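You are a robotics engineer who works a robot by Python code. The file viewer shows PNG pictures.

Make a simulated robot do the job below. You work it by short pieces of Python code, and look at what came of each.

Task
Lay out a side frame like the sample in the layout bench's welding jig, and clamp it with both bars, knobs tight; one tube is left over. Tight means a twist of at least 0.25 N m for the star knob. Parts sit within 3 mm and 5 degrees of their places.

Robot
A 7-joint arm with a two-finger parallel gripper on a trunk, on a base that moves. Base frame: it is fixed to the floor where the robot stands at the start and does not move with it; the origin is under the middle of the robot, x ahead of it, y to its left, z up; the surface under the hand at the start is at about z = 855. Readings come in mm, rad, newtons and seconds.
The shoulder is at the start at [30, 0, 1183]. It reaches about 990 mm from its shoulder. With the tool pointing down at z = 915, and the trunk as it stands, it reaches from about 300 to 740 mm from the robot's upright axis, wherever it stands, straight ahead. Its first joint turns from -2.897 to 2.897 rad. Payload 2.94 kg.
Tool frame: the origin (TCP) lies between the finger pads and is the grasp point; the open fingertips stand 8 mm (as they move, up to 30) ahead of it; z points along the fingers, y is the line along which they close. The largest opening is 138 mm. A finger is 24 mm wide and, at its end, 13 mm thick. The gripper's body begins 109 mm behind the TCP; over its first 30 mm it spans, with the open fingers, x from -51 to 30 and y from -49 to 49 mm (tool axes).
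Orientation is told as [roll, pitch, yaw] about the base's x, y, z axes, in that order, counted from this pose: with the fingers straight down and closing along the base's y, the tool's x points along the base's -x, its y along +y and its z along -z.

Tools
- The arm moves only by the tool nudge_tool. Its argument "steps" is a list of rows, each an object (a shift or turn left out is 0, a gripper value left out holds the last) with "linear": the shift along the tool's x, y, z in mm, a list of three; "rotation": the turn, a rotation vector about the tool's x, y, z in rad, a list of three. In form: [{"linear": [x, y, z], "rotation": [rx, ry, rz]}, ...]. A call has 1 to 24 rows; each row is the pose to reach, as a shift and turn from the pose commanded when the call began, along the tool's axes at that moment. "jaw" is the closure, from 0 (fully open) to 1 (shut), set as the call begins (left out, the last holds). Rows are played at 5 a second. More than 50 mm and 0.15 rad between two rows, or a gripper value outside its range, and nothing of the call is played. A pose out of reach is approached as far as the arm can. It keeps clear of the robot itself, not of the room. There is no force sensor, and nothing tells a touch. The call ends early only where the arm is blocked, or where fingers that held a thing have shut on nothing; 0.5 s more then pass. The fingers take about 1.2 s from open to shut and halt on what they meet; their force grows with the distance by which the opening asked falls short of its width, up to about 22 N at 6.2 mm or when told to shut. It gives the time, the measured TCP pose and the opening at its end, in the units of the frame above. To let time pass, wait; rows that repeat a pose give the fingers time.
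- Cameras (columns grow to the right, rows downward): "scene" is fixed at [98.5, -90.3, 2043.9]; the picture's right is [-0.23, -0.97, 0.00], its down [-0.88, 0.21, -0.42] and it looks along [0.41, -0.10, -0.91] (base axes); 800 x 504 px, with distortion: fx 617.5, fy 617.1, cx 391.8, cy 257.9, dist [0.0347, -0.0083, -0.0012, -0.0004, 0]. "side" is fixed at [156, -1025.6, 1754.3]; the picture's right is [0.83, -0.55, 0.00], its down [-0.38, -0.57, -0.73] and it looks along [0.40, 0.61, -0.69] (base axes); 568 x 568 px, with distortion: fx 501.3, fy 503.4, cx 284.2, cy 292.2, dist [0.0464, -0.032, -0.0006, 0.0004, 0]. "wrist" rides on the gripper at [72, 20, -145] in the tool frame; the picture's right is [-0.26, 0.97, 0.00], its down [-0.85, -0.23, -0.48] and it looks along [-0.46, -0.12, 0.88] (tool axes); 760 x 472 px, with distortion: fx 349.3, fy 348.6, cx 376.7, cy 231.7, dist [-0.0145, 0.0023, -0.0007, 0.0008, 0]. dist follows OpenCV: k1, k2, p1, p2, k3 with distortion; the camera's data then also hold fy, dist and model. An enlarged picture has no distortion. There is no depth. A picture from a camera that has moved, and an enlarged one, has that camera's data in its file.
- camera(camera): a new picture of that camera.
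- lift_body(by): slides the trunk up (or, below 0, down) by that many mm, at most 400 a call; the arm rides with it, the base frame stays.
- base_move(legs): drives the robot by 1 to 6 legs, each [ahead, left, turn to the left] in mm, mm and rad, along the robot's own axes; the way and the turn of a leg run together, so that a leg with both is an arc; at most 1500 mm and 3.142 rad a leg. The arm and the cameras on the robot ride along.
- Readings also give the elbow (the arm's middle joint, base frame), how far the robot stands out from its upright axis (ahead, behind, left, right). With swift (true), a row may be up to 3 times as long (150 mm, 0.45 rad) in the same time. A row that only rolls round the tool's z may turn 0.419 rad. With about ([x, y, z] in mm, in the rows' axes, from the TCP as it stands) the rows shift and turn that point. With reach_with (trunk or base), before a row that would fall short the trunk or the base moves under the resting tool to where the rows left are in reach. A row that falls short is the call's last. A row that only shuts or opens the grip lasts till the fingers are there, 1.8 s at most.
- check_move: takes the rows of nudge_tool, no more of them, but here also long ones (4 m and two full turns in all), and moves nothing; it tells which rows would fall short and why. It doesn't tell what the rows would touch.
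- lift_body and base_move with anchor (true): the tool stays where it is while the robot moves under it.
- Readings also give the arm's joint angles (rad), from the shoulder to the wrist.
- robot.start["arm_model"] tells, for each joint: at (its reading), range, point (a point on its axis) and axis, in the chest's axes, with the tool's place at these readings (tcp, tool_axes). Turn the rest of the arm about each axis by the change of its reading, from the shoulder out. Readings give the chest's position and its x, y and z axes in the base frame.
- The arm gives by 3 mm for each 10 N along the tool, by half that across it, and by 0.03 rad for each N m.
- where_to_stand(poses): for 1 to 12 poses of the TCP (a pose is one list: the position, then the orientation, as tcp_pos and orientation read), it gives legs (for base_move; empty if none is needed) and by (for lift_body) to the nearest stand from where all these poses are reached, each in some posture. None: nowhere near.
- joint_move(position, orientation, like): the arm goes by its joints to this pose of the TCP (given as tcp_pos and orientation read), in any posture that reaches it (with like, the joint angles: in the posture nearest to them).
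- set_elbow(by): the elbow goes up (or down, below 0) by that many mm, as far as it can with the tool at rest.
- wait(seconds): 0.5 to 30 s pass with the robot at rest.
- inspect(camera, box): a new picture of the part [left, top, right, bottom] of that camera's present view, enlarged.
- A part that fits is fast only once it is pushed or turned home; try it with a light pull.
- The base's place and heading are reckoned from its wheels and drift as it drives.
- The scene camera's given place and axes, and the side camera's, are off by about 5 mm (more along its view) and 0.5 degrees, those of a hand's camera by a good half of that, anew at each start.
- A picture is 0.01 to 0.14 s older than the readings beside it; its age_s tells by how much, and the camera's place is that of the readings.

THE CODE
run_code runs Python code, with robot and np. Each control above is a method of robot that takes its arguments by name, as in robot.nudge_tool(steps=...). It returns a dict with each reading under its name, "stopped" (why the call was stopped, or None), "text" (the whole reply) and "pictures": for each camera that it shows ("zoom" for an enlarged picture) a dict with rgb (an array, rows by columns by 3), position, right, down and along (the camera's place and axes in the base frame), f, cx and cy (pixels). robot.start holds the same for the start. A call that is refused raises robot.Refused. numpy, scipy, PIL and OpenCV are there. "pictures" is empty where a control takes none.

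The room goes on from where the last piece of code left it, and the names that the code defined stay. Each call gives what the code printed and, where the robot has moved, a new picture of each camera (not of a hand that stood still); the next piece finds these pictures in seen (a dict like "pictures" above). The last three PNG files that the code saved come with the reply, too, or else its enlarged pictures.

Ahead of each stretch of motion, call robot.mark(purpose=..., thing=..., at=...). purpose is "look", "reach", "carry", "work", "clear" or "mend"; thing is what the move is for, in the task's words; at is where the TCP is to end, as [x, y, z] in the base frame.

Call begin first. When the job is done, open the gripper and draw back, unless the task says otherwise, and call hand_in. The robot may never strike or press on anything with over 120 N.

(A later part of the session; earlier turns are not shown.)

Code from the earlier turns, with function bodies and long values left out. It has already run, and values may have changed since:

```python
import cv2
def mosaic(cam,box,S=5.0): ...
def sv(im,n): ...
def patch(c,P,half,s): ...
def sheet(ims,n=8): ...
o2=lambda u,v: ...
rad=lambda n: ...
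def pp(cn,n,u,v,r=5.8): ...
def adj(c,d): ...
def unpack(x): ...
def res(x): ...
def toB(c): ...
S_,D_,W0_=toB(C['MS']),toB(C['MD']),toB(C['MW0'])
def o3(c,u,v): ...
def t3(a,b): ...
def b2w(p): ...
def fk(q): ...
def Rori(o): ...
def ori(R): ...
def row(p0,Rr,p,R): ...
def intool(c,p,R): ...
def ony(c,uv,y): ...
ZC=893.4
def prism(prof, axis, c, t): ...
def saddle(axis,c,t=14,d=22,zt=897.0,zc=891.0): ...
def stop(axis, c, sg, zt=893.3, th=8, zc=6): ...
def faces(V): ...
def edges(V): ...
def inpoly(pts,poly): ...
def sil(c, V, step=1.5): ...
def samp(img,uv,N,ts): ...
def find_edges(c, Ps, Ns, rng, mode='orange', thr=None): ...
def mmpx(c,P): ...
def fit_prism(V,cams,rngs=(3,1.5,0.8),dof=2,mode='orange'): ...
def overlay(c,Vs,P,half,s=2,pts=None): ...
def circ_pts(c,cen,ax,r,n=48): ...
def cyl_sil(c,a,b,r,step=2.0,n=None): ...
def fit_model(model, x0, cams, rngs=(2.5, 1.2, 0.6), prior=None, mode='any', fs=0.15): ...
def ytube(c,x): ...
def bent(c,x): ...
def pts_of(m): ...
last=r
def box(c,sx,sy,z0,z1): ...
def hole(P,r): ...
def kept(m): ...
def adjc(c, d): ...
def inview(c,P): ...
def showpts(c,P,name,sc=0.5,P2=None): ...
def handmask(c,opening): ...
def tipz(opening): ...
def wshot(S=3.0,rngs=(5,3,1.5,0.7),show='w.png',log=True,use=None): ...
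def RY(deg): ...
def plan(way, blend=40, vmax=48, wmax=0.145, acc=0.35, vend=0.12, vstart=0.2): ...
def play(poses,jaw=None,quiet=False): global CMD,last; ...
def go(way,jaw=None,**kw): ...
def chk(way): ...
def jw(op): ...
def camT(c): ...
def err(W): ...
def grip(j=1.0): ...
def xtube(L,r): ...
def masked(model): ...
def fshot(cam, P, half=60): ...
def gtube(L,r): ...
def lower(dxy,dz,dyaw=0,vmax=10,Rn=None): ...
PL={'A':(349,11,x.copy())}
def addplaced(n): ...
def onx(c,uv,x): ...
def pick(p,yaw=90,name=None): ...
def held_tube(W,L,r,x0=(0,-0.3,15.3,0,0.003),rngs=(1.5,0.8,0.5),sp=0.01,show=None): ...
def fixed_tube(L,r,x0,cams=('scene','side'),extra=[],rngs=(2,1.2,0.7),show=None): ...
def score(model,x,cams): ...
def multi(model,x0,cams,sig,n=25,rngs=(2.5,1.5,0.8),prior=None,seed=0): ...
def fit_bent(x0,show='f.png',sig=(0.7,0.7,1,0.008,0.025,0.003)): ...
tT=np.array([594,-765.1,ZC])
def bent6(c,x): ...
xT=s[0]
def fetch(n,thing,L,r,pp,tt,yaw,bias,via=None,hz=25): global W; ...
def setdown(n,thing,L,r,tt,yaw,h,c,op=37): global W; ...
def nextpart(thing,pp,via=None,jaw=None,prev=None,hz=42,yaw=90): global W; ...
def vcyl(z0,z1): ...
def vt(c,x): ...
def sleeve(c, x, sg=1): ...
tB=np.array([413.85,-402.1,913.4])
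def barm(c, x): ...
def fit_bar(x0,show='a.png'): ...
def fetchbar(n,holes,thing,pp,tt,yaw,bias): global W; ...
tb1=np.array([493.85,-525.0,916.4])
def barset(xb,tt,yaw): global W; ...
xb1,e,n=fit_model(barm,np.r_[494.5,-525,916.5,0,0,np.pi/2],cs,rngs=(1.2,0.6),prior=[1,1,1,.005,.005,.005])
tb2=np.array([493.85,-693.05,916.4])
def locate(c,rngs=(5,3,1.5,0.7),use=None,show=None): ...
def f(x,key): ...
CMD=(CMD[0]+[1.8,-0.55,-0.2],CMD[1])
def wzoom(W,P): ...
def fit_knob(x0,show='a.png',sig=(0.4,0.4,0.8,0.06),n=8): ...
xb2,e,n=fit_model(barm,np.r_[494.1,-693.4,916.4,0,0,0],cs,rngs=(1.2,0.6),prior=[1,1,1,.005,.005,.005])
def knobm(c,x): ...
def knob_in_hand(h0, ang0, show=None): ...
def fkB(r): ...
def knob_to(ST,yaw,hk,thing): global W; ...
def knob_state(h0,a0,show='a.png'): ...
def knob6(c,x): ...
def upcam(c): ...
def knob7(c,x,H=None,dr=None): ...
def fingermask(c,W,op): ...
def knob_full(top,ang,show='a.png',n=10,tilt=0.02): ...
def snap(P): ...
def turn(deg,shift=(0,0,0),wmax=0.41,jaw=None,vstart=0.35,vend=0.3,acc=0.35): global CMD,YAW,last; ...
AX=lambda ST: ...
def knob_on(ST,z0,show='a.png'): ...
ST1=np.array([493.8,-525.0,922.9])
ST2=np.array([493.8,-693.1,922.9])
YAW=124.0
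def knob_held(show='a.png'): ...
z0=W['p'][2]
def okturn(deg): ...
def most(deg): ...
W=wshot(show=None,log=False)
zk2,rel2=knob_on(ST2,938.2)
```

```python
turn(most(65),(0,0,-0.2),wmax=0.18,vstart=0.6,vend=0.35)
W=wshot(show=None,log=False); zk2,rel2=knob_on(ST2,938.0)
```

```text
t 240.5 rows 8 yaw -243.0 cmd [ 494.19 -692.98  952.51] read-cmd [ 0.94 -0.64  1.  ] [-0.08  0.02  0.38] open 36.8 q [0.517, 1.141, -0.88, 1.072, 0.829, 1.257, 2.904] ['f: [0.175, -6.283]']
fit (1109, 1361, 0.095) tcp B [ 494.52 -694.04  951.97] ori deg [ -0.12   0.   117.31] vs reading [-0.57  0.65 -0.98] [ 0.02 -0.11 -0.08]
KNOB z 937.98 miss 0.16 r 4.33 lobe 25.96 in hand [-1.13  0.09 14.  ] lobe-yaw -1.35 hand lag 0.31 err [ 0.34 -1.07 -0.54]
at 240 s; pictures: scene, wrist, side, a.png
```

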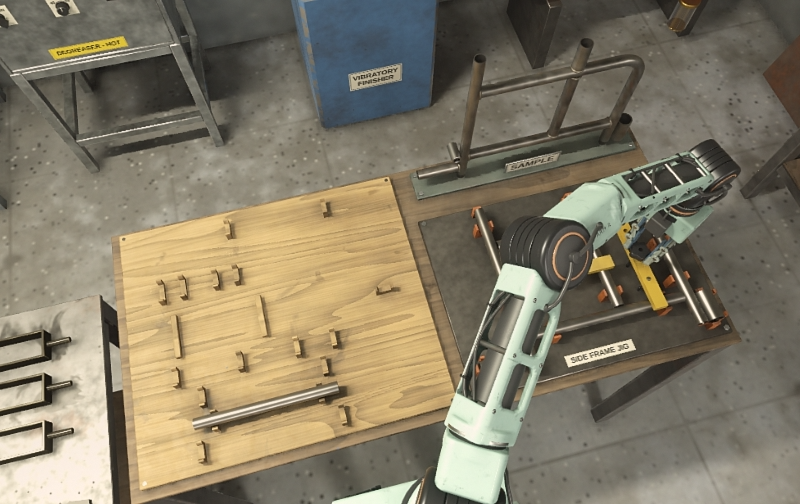

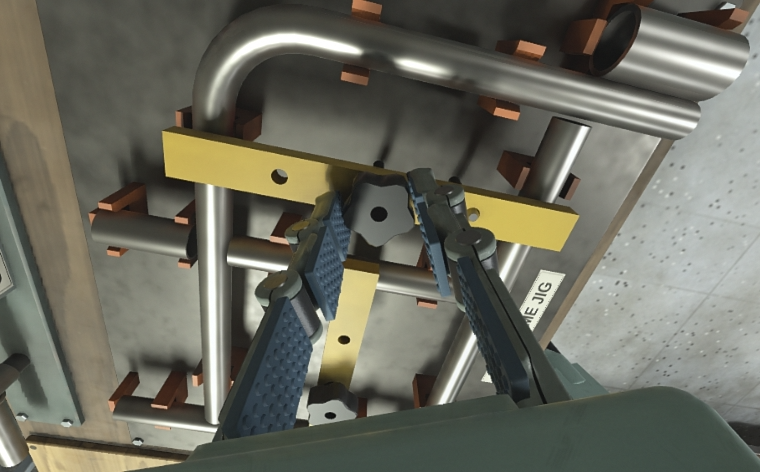

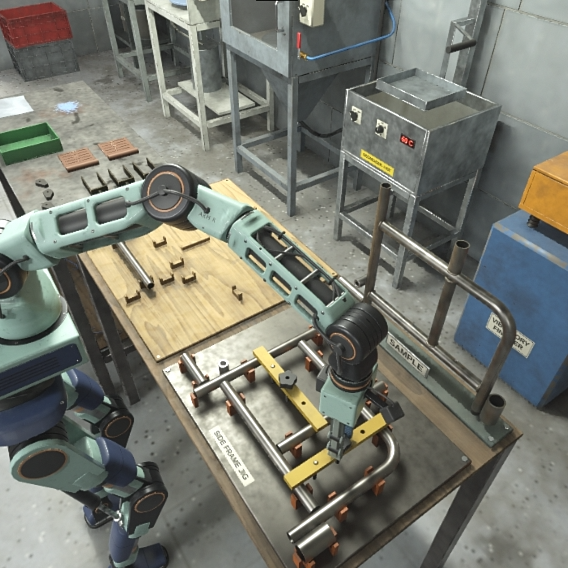

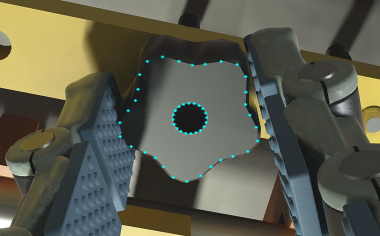

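```python
turn(-108,(-0.1,0.1,0),jaw=jw(52))
W=wshot(show=None,log=False); zk2,rel=knob_on(ST2,938.0)
turn(30,(0,0,0),wmax=0.14,jaw=1.0,vstart=0.6,vend=0.35)
W=wshot(show=None,log=False); zk2,rel2=knob_on(ST2,938.0)
```

```text
t 242.6 rows 8 yaw -135.0 cmd [ 494.09 -692.88  952.51] read-cmd [ 0.74 -0.64  1.3 ] [0.08 0.08 0.04] open 51.4 q [0.653, 1.038, -0.543, 1.07, 0.508, 1.157, 1.162] ['f: [2.094, -4.712]']
fit (782, 890, 0.078) tcp B [ 493.9  -693.94  952.25] ori deg [  -0.19    0.23 -135.14] vs reading [-0.18 -0.19  0.74] [ 0.07 -0.15 -0.17]
KNOB z 938.05 miss 0.02 r 4.34 lobe 25.94 in hand [ 0.46 -0.59 14.2 ] lobe-yaw 35.07 hand lag -0.14 err [-0.19 -1.06 -0.26]
t 244.8 rows 7 yaw -165.0 cmd [ 494.09 -692.88  952.51] read-cmd [-0.26 -0.72 -0.4 ] [-0.03  0.11  0.82] open 36.8 q [0.6, 1.063, -0.654, 1.077, 0.611, 1.18, 1.623] ['f: [1.571, -5.236]']
fit (817, 976, 0.102) tcp B [ 493.66 -693.08  952.38] ori deg [  -0.12    0.08 -164.1 ] vs reading [ 1.1   1.14 -0.86] [ 0.18 -0.07 -0.05]
KNOB z 937.97 miss 0.09 r 4.34 lobe 15.52 in hand [ 0.08  0.17 14.42] lobe-yaw -18.38 hand lag 0.9 err [-0.42 -0.21 -0.13]
at 245 s; pictures: scene, wrist, side, a.png
```

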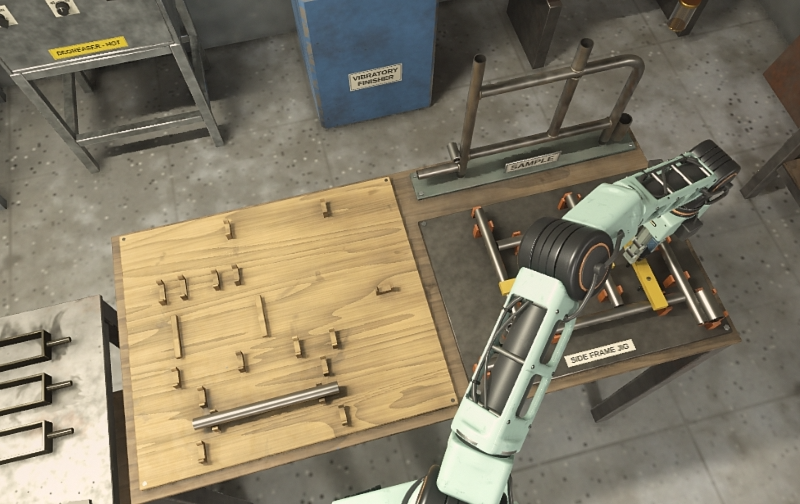

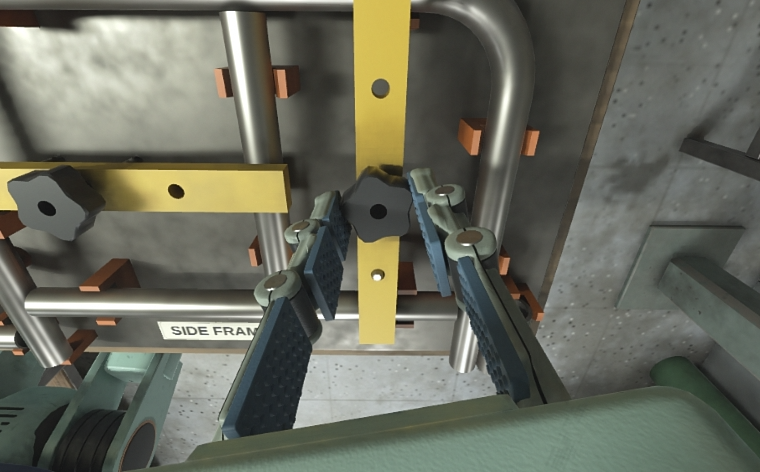

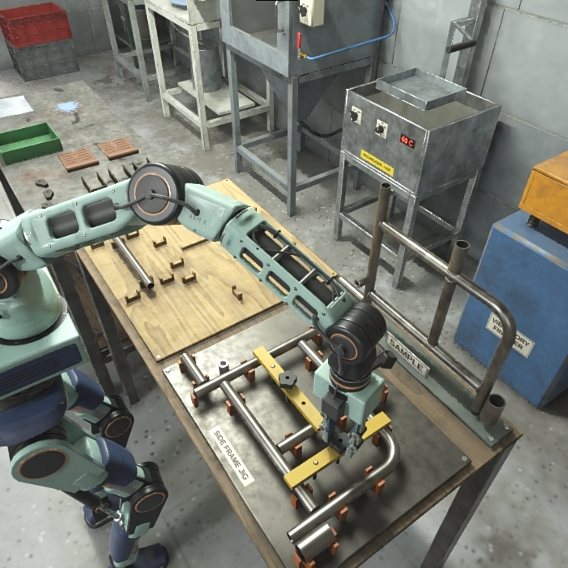

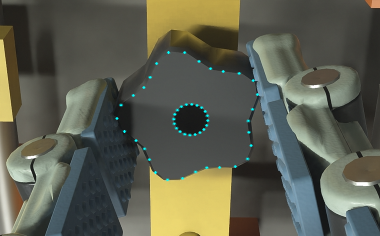

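```python
end=np.array([450,-230,1130.])
robot.mark(purpose='clear',thing='second star knob',at=list(b2w(end))); p=CMD[0]
play([CMD]+plan([(p+[0,0,110],CMD[1]),(end,RY(-115))],blend=[(60,100)],vmax=45),jaw=0.0)
FS=mosaic('scene',[410,160,750,410],5.0); FD=mosaic('side',[150,290,480,568],5.0)
for c,ref in((FS,S_),(FD,D_)):
    for k in('position','right','down','along'): c[k]=ref[k]
NOM=dict(A=(509,-425.1),G=(363.8,-794.1),C=(394,-595.1),D=(494,-625.1),F=(635.7,-625.1),E=(359,-368.3)); allp=[[],[]]
for n,(L,r,x0) in PL.items():
    m=gtube(L,r); s,x,e,k=multi(m,x0,[FS,FD],[.4,.4,.4,.002,.002],n=6,rngs=(1.0,0.6),prior=[3,3,3,.02,.02]); print(n,'off',x[:3]-np.r_[NOM[n],ZC],np.degrees(x[3:]),e,k)
    for i,c in enumerate((FS,FD)): allp[i].append(pts_of(m(c,x)))
s,x,e,k=multi(bent6,xT,[FS,FD],[.4,.4,.4,.002,.002,.002],n=5,rngs=(1.0,0.6)); print('bent off',x[:3]-tT,np.degrees(x[3:]),e,k)
s,x,e,k=multi(lambda c,x:sleeve(c,x,-1),np.r_[tB,0,0],[FS,FD],[.4,.4,.6,.003,.003],n=5,rngs=(1,0.5),prior=[1,1,1,.02,.02]); print('sleeve off',x[:3]-tB,np.degrees(x[3:]),e,k)
for x0,t in((xb1,tb1),(xb2,tb2)):
    x,e,k=fit_model(barm,x0,[FS,FD],rngs=(1.2,0.6),prior=[1,1,1,.02,.02,.02]); print('bar off',x[:3]-t,np.degrees(x[3:]),e,k)
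for ST,a in((ST1,46.9),(ST2,15.5)):
    x,e,k=fit_model(knobm,np.r_[ST[:2],938.2,np.radians(a)],[FS,FD],rngs=(0.8,0.5)); print('knob',x[:3],np.degrees(x[3]),e,k)
x=fixed_tube(269.5,11,np.array([393.6,80.1,883.7,np.pi/2,0]),rngs=(1.5,0.7))
sv(cv2.resize(FS['rgb'],None,fx=0.7,fy=0.7,interpolation=cv2.INTER_AREA),'a.png'); sv(cv2.resize(FD['rgb'],None,fx=0.65,fy=0.65,interpolation=cv2.INTER_AREA),'b.png')
```

```text
t 249.4 rows 17 cmd [ 450. -230. 1130.] read-cmd [ 1.05 -0.33  0.61] [-0.05 -0.1   0.04] open 137.8 q [-0.372, -0.051, -0.497, 2.121, -0.03, 1.063, 1.873] chest z 1182.6
A off [-0.82  0.42 -0.02] [-0.26  0.02] 0.011 300
G off [-0.87  0.54 -0.42] [ 0.01 -0.16] 0.077 268
C off [ 0.1   0.56 -0.04] [90.02  0.16] 0.074 334
D off [-0.2   0.58 -0.2 ] [0.   0.01] 0.09 304
F off [ 0.71 -0.45 -0.07] [-0.04 -0.26] 0.099 323
E off [-0.12  0.97  0.26] [90.02  0.09] 0.064 214
bent off [-0.93 -0.56  0.07] [ 0.01 -0.14 -0.02] 0.095 521
sleeve off [-0.3   0.49 -0.66] [-0.21 -0.15] 0.072 103
bar off [ 0.74 -0.17 -0.19] [-0.   -0.08 90.01] 0.063 424
bar off [ 0.31 -0.48 -0.47] [ 0.19 -0.03  0.04] 0.078 423
knob [ 493.77 -525.    938.21] 46.81903364105064 0.097 248
knob [ 493.79 -693.08  937.98] 16.336098605523304 0.041 237
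fixed cams: centre [393.54  80.29 884.16] yaw,tilt [89.88 -0.31] 0.093 412
at 249 s; pictures: scene, wrist, side, a.png, b.png
```

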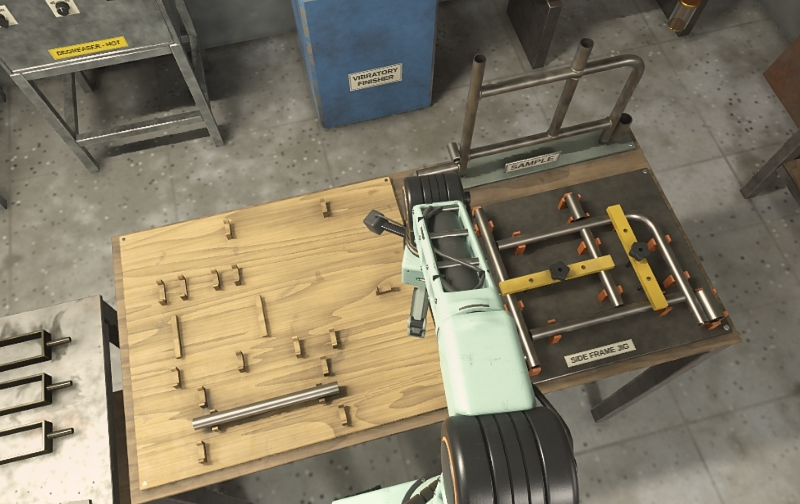

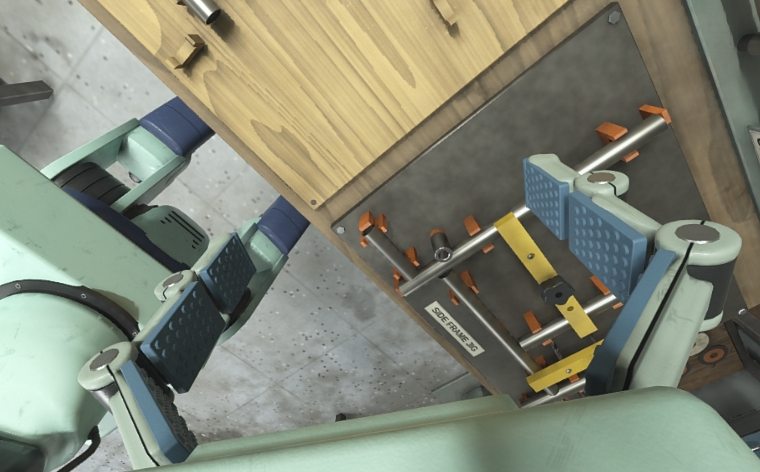

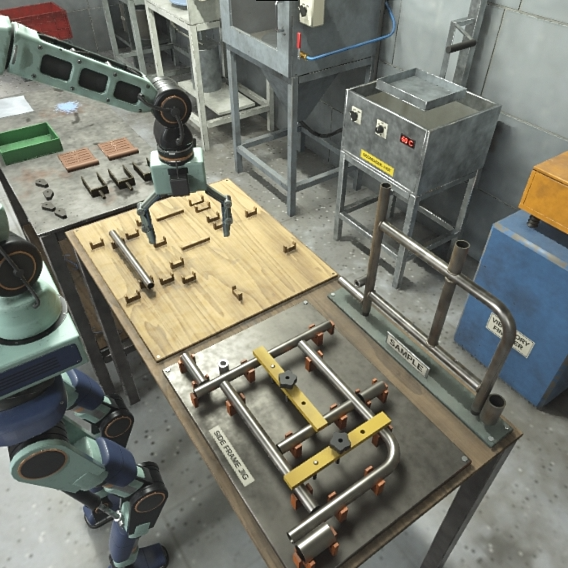

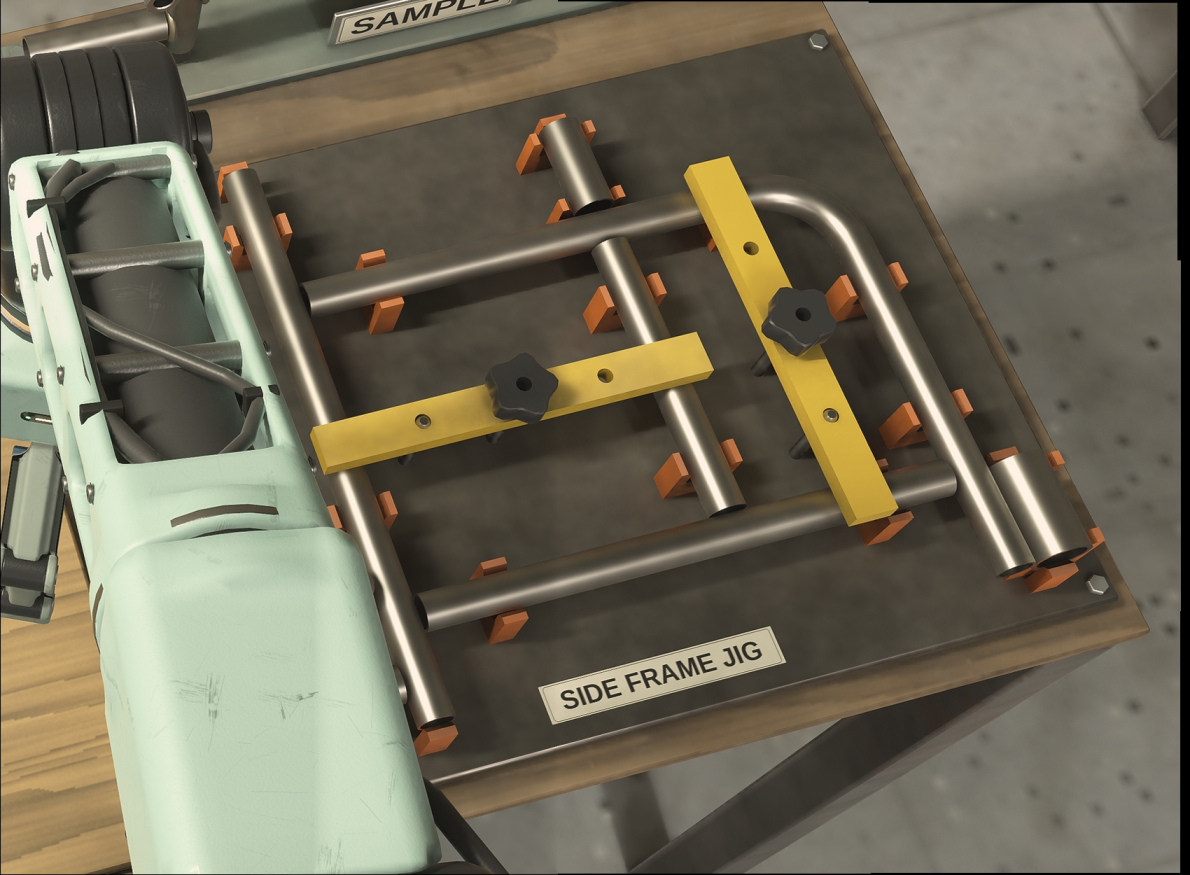

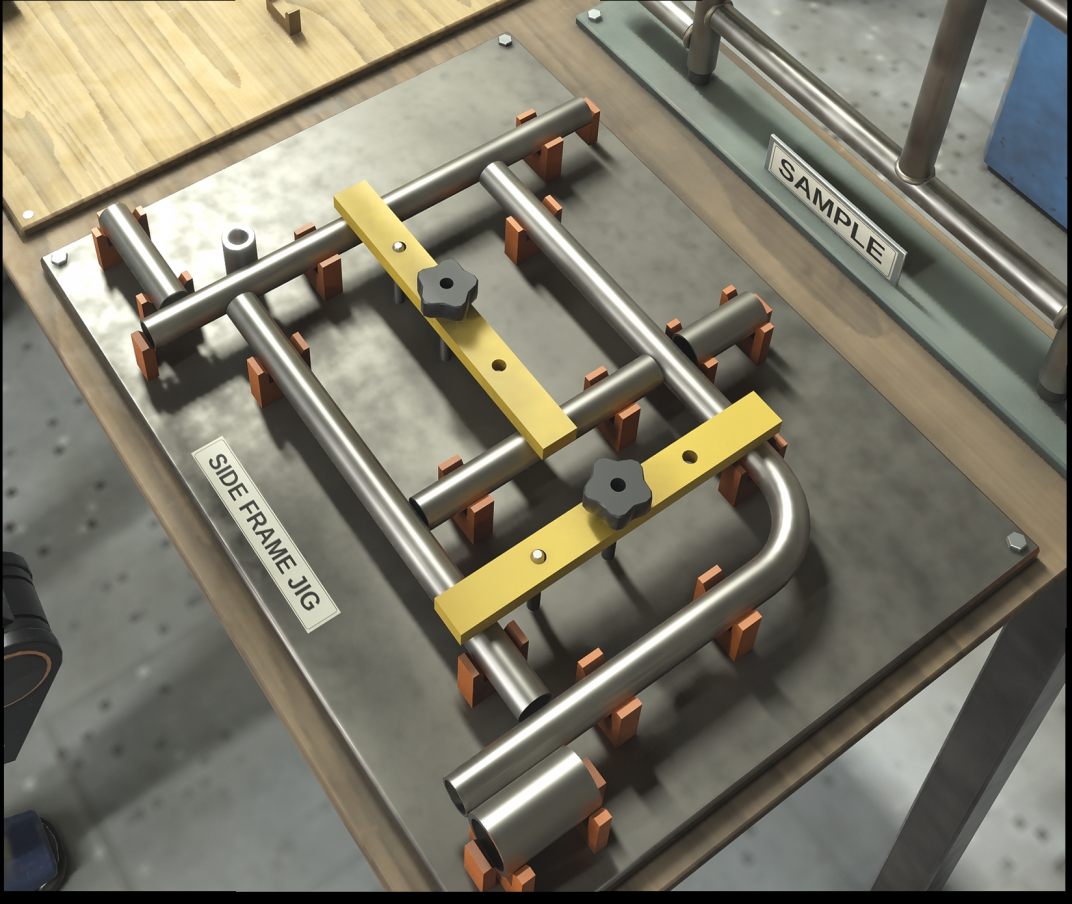

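Request:
hand_in()

```text
Handed in.
```

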